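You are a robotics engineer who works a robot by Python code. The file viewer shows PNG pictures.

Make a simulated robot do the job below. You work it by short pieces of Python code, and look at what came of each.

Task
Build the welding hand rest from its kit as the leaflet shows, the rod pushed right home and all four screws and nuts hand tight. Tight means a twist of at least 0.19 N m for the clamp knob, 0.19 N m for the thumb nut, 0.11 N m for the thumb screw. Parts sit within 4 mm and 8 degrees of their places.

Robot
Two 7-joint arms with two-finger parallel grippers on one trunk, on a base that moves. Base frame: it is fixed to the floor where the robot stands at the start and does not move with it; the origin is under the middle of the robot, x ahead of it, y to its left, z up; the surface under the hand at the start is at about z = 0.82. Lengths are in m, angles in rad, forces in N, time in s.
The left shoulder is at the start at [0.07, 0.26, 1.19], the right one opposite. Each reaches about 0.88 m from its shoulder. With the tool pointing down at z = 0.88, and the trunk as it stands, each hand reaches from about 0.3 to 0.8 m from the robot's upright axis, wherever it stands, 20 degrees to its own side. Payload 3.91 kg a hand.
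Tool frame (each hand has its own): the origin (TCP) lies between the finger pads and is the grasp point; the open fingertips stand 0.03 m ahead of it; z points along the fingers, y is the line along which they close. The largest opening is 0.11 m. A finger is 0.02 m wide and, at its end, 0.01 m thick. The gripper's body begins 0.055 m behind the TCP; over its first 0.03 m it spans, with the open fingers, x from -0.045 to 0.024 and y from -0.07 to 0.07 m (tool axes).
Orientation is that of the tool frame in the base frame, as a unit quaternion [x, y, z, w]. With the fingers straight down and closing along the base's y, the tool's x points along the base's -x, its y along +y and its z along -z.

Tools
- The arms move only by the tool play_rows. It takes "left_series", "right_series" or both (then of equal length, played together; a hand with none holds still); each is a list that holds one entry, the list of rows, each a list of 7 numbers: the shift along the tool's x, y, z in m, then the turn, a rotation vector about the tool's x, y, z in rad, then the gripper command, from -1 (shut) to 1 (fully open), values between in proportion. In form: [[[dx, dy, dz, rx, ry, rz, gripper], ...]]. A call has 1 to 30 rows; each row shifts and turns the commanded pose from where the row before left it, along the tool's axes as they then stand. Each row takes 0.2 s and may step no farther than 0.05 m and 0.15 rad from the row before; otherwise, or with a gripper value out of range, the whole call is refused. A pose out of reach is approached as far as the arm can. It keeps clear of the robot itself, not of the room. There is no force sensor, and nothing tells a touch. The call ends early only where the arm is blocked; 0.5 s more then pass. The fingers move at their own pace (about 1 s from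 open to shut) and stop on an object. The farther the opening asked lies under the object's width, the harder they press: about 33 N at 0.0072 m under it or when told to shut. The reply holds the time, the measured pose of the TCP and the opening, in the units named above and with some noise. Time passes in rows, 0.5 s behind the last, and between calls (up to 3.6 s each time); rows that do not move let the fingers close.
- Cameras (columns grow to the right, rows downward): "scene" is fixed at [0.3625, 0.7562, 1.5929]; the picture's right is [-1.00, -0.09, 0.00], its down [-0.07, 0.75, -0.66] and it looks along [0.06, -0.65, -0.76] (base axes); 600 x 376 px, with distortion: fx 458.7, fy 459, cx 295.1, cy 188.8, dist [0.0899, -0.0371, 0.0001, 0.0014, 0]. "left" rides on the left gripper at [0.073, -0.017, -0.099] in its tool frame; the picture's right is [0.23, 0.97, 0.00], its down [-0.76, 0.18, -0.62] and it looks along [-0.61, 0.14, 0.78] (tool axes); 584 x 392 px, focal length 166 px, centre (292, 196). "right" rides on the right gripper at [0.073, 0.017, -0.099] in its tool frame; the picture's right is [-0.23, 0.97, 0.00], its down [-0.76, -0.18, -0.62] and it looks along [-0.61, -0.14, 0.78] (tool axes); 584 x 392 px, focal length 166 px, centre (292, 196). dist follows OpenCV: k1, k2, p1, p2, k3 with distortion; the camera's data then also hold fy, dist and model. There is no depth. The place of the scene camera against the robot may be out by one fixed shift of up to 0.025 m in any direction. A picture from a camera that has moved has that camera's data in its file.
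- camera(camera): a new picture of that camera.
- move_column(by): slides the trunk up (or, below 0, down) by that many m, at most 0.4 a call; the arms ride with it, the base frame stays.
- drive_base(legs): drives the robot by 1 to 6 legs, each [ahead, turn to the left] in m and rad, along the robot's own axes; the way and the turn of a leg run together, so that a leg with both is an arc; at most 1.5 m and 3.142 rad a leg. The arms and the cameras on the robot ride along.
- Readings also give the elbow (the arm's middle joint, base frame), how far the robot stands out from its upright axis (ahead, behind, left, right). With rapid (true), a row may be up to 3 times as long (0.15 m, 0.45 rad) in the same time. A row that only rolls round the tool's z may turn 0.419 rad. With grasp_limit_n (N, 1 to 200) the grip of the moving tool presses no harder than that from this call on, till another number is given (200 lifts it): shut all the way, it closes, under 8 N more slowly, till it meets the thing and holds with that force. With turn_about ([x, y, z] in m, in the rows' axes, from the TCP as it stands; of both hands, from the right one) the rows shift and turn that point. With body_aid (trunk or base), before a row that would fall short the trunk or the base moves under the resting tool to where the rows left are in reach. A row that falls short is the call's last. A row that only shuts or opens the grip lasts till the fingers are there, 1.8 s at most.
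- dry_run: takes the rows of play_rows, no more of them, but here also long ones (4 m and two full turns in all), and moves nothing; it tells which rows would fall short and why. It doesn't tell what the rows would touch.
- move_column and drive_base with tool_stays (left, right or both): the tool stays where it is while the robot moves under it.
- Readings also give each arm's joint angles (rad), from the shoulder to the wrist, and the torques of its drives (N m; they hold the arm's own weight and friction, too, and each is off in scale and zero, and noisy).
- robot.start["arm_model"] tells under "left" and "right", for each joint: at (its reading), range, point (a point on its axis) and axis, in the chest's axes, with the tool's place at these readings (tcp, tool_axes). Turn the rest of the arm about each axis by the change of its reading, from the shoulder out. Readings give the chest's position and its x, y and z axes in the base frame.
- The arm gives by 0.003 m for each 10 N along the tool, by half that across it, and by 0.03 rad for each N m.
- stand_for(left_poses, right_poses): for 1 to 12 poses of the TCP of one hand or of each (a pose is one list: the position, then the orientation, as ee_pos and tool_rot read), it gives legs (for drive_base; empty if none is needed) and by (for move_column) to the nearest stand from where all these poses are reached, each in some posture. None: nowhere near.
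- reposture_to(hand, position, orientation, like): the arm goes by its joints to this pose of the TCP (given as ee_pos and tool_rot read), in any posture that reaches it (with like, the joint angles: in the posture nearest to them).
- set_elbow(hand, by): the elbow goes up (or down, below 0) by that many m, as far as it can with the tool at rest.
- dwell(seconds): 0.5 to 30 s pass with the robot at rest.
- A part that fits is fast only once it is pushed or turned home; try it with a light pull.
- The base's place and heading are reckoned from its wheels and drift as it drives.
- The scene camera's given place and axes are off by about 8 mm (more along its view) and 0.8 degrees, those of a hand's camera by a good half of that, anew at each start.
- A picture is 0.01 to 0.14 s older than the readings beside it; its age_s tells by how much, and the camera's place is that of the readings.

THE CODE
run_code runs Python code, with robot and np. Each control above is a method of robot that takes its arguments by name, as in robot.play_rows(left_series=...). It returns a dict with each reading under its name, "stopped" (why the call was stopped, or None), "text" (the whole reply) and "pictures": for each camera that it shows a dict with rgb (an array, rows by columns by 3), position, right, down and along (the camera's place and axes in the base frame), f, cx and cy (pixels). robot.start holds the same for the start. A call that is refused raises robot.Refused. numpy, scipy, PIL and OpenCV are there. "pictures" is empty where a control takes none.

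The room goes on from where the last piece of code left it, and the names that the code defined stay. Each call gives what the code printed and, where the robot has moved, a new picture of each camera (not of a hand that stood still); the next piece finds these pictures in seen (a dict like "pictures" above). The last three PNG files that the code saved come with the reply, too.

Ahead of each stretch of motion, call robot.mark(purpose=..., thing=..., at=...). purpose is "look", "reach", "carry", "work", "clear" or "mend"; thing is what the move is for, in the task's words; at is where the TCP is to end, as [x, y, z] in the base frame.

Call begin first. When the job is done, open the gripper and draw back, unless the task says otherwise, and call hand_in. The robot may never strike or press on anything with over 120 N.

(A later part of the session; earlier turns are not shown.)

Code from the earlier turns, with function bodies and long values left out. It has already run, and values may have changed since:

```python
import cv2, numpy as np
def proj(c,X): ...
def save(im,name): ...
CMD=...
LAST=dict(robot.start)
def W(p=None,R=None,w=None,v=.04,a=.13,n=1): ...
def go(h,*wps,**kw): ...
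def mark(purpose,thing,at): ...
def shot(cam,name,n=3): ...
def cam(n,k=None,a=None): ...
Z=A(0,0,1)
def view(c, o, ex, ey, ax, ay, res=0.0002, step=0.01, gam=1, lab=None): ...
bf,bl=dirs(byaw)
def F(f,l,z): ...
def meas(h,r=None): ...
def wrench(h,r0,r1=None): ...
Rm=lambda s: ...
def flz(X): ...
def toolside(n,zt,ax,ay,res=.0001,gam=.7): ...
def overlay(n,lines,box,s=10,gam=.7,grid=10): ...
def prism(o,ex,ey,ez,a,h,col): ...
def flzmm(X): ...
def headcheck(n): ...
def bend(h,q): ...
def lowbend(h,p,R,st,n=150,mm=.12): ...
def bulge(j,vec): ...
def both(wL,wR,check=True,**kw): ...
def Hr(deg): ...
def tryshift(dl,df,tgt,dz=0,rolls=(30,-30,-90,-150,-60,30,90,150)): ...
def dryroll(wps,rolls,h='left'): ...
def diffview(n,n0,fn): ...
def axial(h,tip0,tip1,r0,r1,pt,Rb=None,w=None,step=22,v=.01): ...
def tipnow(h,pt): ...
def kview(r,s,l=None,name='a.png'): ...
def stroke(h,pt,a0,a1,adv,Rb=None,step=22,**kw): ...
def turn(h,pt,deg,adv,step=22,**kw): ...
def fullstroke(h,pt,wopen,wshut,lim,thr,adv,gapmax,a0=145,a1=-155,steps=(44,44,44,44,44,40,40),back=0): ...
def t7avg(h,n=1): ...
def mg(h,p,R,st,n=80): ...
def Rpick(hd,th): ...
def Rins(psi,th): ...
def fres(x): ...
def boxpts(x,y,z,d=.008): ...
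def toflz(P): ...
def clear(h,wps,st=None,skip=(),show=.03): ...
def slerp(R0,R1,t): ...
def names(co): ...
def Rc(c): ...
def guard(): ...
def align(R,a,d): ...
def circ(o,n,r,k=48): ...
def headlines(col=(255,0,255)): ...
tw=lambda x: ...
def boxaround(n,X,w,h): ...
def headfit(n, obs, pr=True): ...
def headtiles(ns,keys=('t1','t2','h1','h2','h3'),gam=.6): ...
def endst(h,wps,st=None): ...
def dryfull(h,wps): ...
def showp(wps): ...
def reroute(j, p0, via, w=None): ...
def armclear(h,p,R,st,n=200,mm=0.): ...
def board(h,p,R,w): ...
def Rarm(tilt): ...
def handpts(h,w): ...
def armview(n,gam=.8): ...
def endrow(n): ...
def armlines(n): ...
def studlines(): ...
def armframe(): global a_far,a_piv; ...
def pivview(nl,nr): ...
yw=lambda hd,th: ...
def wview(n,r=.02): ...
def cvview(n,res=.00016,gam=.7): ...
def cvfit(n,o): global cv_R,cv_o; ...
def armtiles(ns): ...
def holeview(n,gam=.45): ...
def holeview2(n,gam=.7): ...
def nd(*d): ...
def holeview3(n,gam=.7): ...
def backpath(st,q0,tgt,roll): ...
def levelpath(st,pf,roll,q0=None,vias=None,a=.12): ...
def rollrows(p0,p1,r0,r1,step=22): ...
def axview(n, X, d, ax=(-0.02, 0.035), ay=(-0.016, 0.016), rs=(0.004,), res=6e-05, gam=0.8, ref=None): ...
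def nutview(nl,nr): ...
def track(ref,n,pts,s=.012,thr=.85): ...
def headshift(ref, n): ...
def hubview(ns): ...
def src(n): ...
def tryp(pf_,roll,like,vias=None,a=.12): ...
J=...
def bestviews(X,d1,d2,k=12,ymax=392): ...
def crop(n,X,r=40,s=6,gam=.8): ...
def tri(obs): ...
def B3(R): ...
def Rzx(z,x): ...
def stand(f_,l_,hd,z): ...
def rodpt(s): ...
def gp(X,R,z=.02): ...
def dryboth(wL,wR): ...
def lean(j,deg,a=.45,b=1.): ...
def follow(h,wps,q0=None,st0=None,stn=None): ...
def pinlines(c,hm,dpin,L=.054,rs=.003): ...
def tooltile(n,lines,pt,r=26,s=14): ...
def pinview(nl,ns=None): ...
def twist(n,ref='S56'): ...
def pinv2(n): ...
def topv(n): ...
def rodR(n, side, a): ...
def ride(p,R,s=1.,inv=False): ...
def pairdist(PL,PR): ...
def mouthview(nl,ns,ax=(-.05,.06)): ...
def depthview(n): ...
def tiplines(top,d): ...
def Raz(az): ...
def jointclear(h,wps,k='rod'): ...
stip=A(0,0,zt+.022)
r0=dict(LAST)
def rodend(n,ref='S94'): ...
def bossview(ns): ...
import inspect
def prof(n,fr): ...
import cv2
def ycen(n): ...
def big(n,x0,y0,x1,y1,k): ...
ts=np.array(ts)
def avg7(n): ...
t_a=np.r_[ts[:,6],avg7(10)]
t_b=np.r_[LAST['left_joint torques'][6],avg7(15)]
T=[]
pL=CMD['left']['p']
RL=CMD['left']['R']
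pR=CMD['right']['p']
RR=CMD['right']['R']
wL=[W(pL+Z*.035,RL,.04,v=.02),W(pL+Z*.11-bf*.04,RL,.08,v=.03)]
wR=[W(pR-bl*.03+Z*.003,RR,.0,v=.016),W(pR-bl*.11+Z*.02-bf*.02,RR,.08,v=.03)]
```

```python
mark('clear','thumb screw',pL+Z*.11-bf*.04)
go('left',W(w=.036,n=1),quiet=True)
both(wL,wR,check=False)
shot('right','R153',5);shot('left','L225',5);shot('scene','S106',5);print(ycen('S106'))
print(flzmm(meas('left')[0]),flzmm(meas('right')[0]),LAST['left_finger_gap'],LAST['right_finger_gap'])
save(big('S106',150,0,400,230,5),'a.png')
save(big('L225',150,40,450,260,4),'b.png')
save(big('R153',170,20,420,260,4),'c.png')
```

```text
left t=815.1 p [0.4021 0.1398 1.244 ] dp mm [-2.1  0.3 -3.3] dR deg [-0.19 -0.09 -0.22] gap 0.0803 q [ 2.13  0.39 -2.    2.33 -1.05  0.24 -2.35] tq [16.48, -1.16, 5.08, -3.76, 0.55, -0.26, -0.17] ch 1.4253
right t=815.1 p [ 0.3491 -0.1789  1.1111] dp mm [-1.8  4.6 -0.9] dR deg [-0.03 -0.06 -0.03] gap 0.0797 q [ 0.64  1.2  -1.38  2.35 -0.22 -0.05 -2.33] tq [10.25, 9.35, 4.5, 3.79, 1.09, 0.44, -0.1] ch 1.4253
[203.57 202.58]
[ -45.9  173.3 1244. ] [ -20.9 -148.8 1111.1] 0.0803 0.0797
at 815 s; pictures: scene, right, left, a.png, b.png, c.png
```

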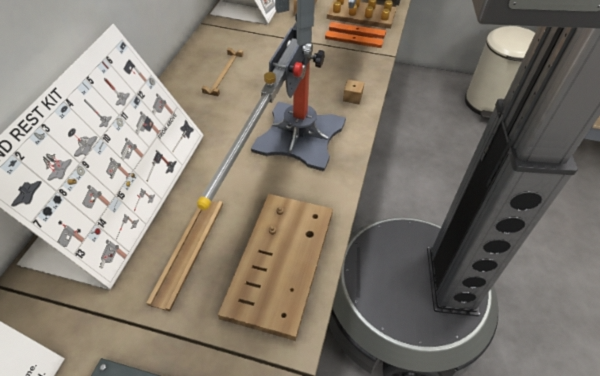

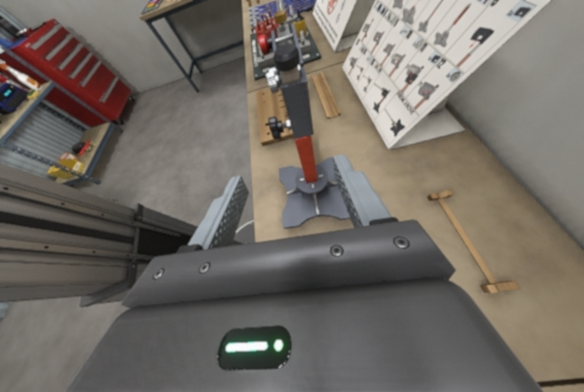

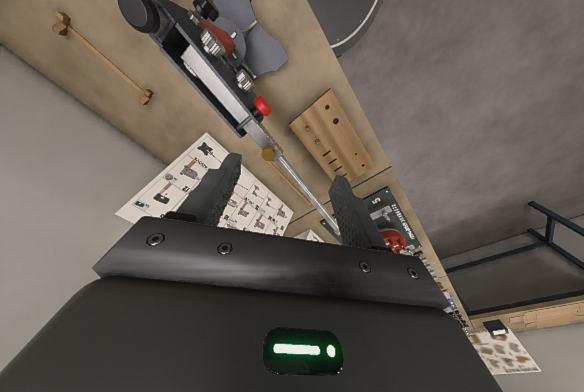

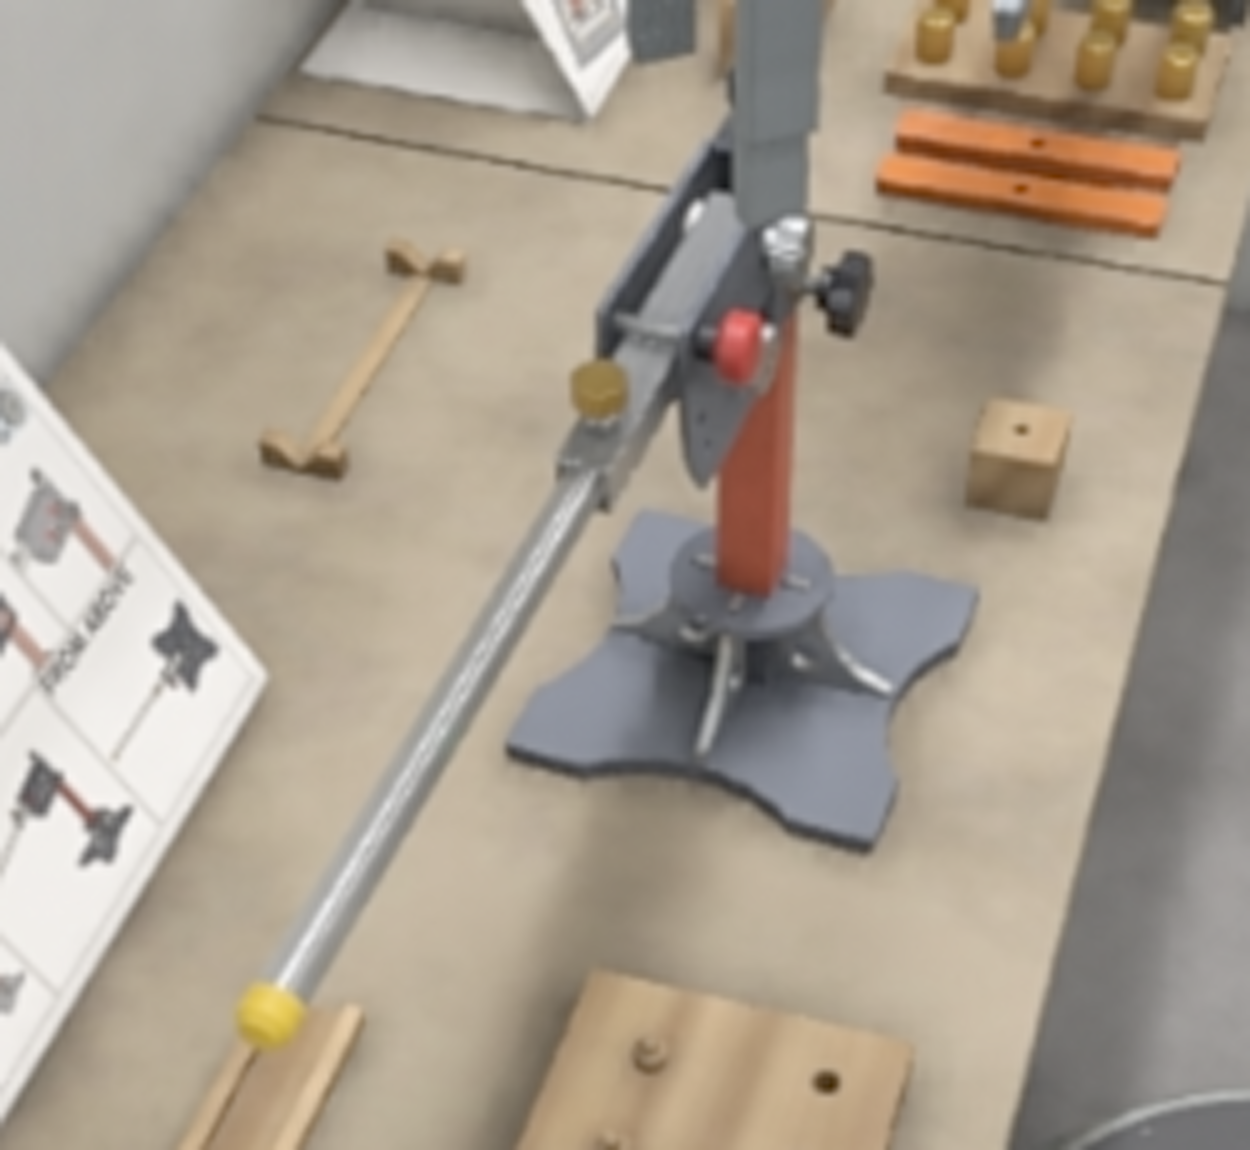

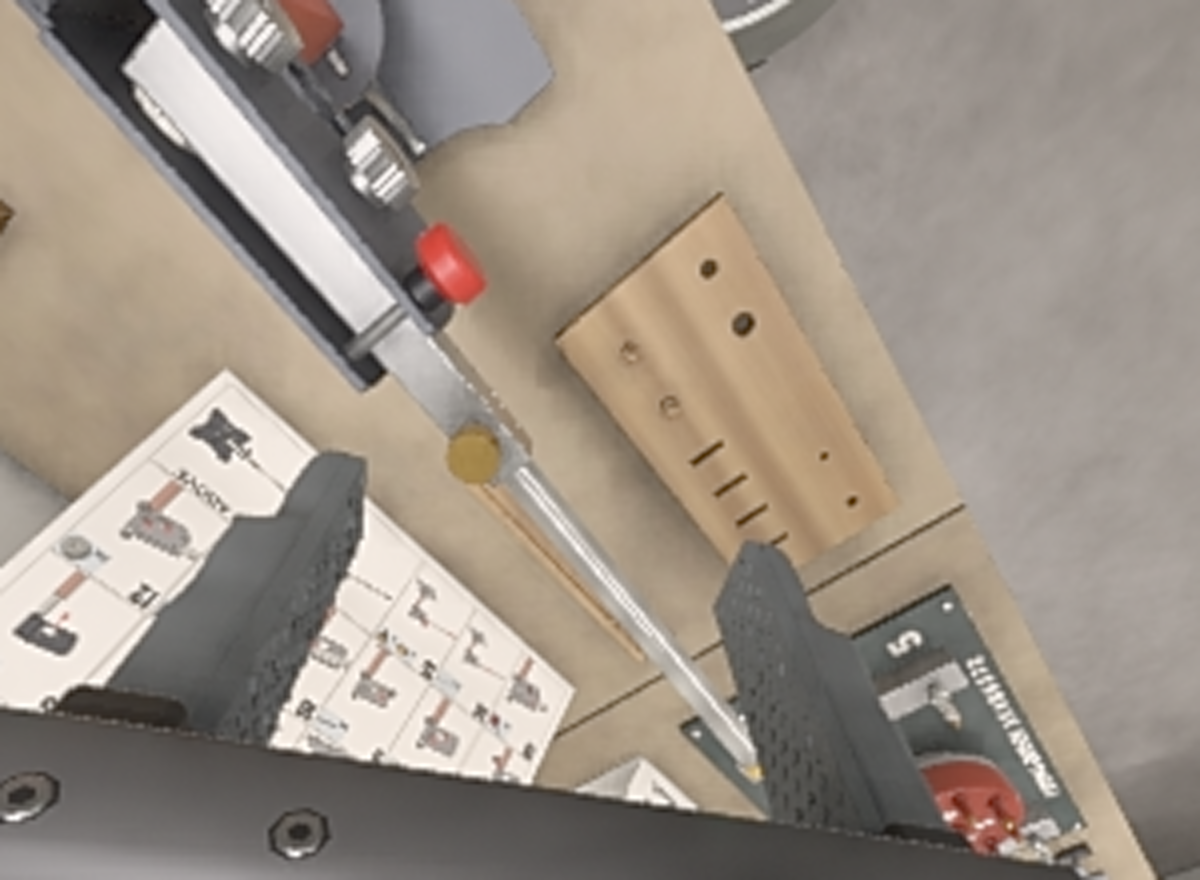

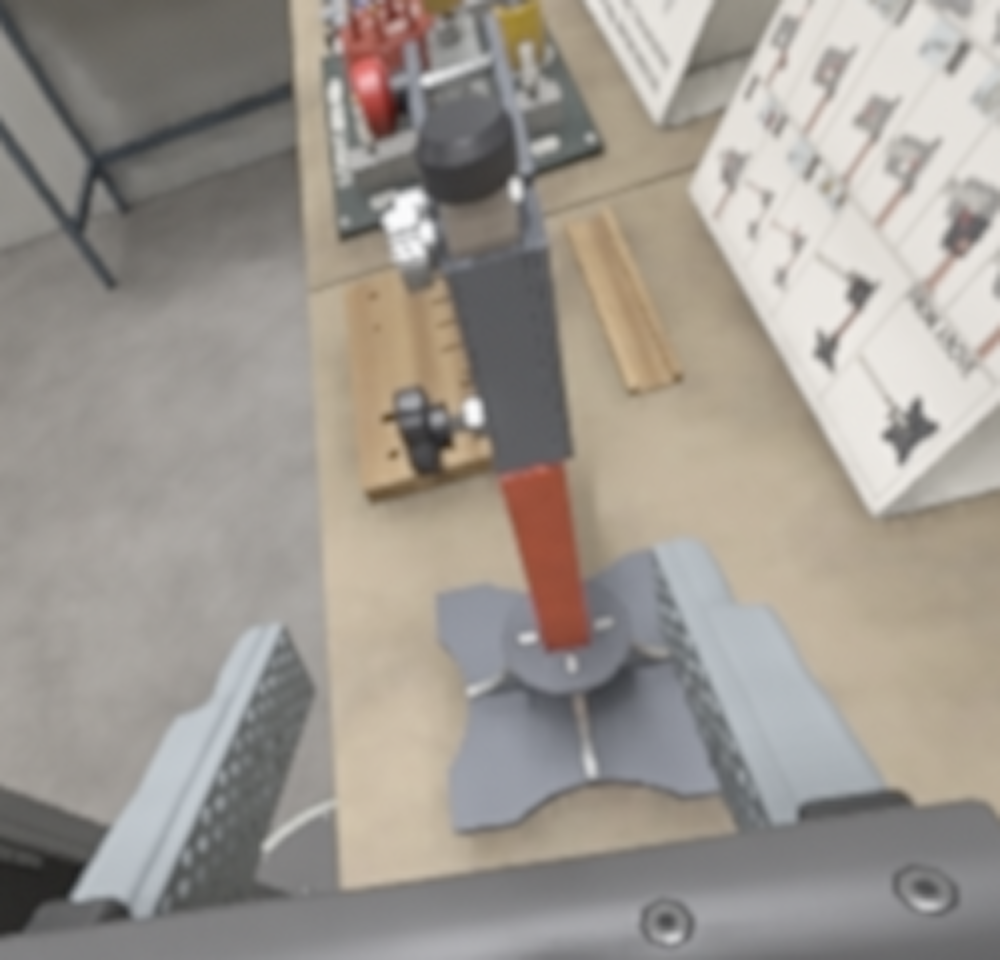

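```python
a0=robot.start['pictures']['scene']['rgb'];a1=cam('S106')['rgb']
u=lambda a:cv2.resize(np.clip(a,0,255).astype(np.uint8),None,fx=1.5,fy=1.5,interpolation=cv2.INTER_CUBIC)
save(np.vstack([u(a0),u(a1)]),'a.png')
c=cam('S106');P0=np.ravel(proj(c,F(0,.437,1.075)))
J=np.array([np.ravel(proj(c,F(.001,.437,1.075)))-P0,np.ravel(proj(c,F(0,.438,1.075)))-P0]).T
for n in('S97','S98','S106'): print(n,np.round(np.linalg.solve(J,ycen(n)-ycen('S96')),1),'mm (f,l) tip shift since it was pushed home')
save(big('S106',0,20,215,300,5),'b.png')
```

```text
Traceback (most recent call last):
  File "code351", line 5, in <module>
    J=np.array([np.ravel(proj(c,F(.001,.437,1.075)))-P0,np.ravel(proj(c,F(0,.438,1.075)))-P0]).T
                                ~^^^^^^^^^^^^^^^^^
  File "code50", line 3, in F
    def F(f,l,z): return P0+bf*f+bl*l+Z*z
                         ~~^~~~~
ValueError: operands could not be broadcast together with shapes (2,) (3,)
at 815 s; pictures: a.png
```

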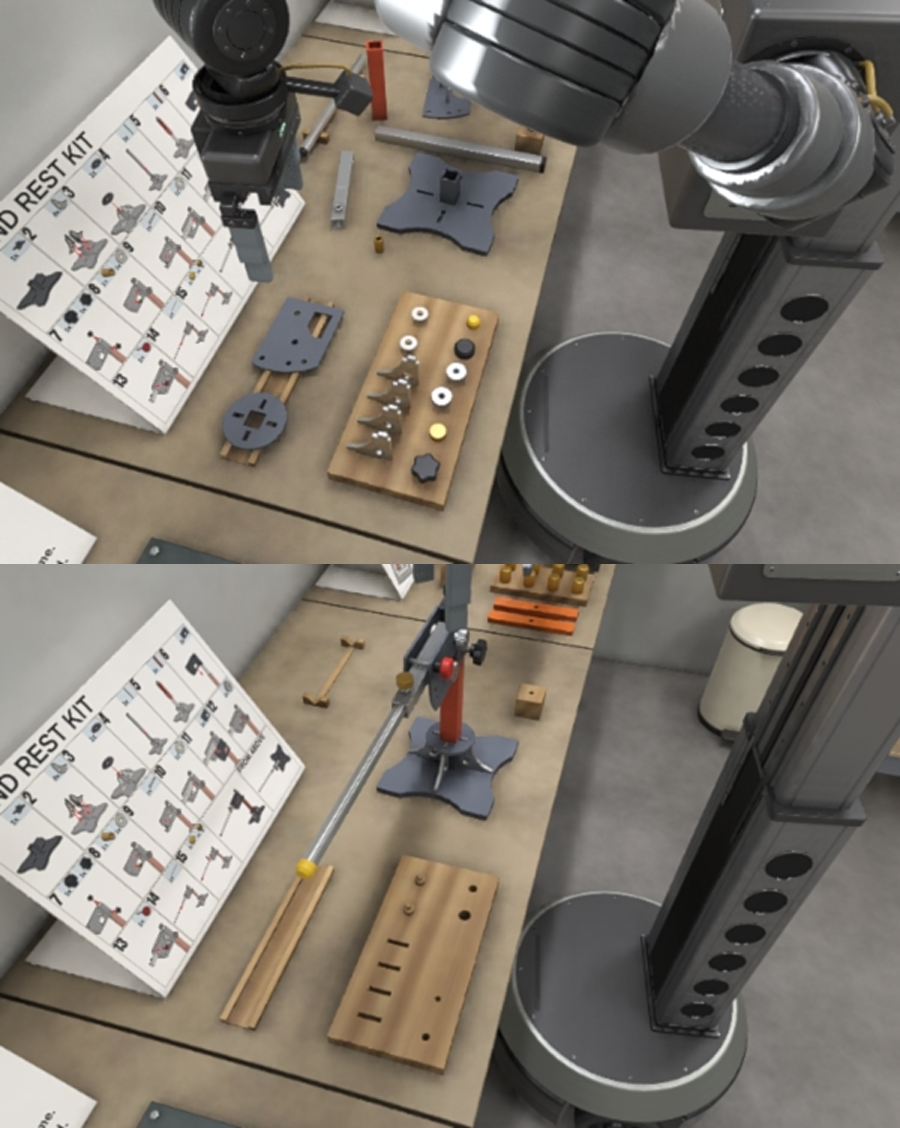

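```python
P0=meas('right')[0]-(bf*-.0209+bl*-.1488+Z*1.1111);print(P0)
c=cam('S106');u0=np.ravel(proj(c,F(0,.437,1.075)))
Jm=np.array([np.ravel(proj(c,F(.001,.437,1.075)))-u0,np.ravel(proj(c,F(0,.438,1.075)))-u0]).T
for n in('S97','S98','S106'): print(n,np.round(np.linalg.solve(Jm,ycen(n)-ycen('S96')),1),'mm (f,l) tip shift')
save(big('S106',0,20,215,300,5),'b.png')
```

```text
[ 0.4051 -0.0394  0.    ]
S97 [-0.5 -0.2] mm (f,l) tip shift
S98 [0.6 0.3] mm (f,l) tip shift
S106 [1.9 0.5] mm (f,l) tip shift
at 815 s; pictures: b.png
```

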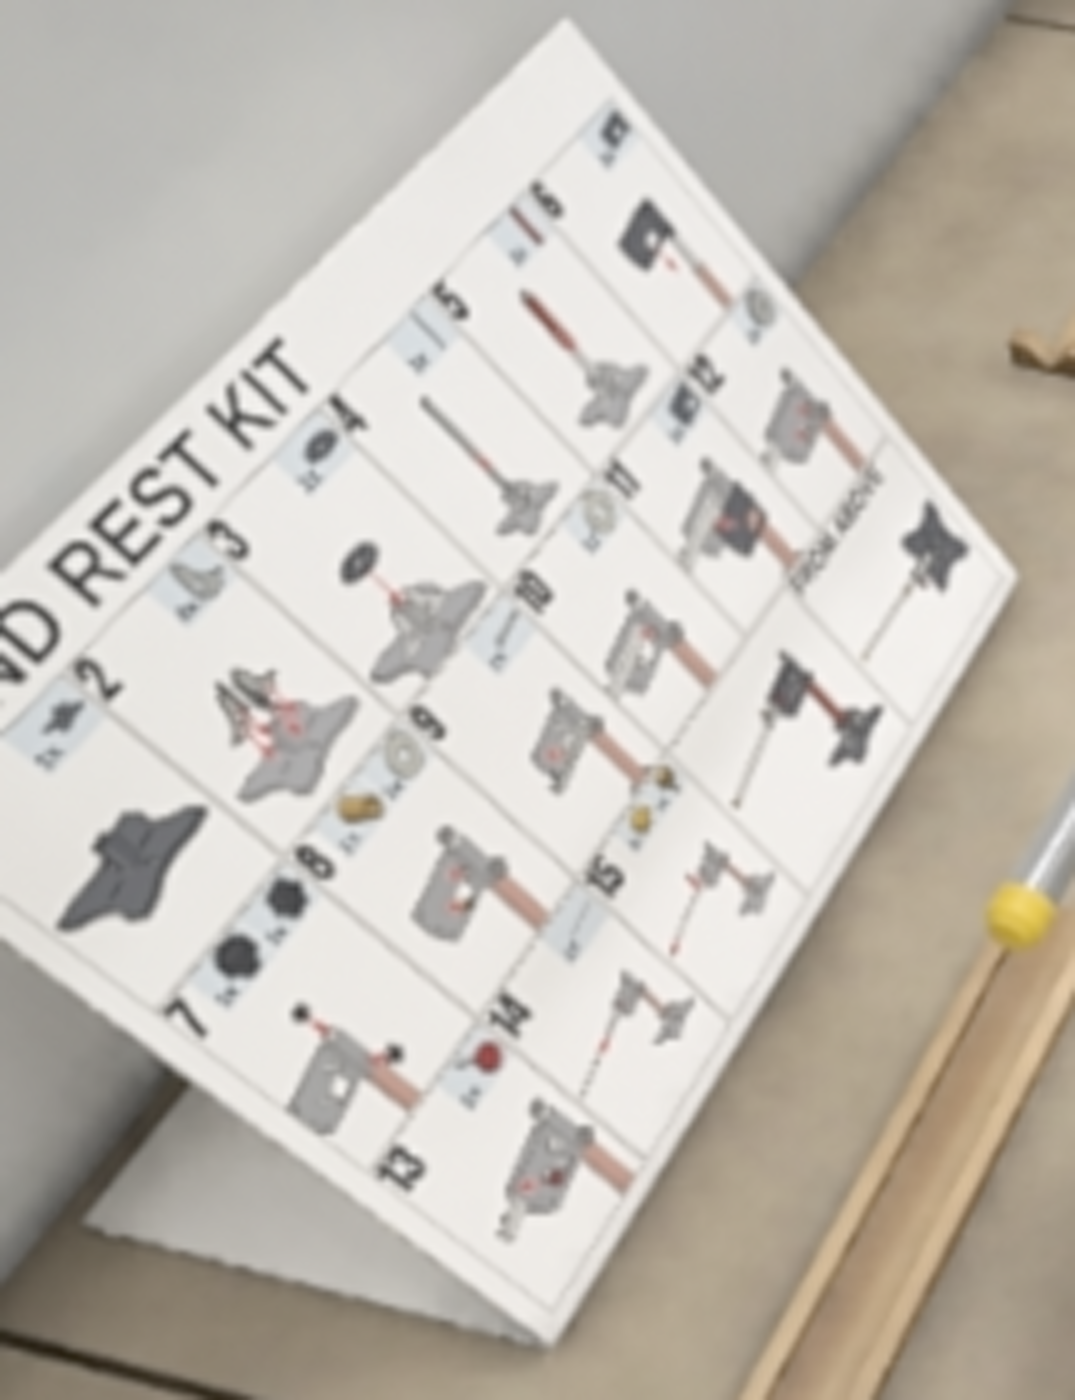

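Request:
hand_in()

```text
Handed in.
```

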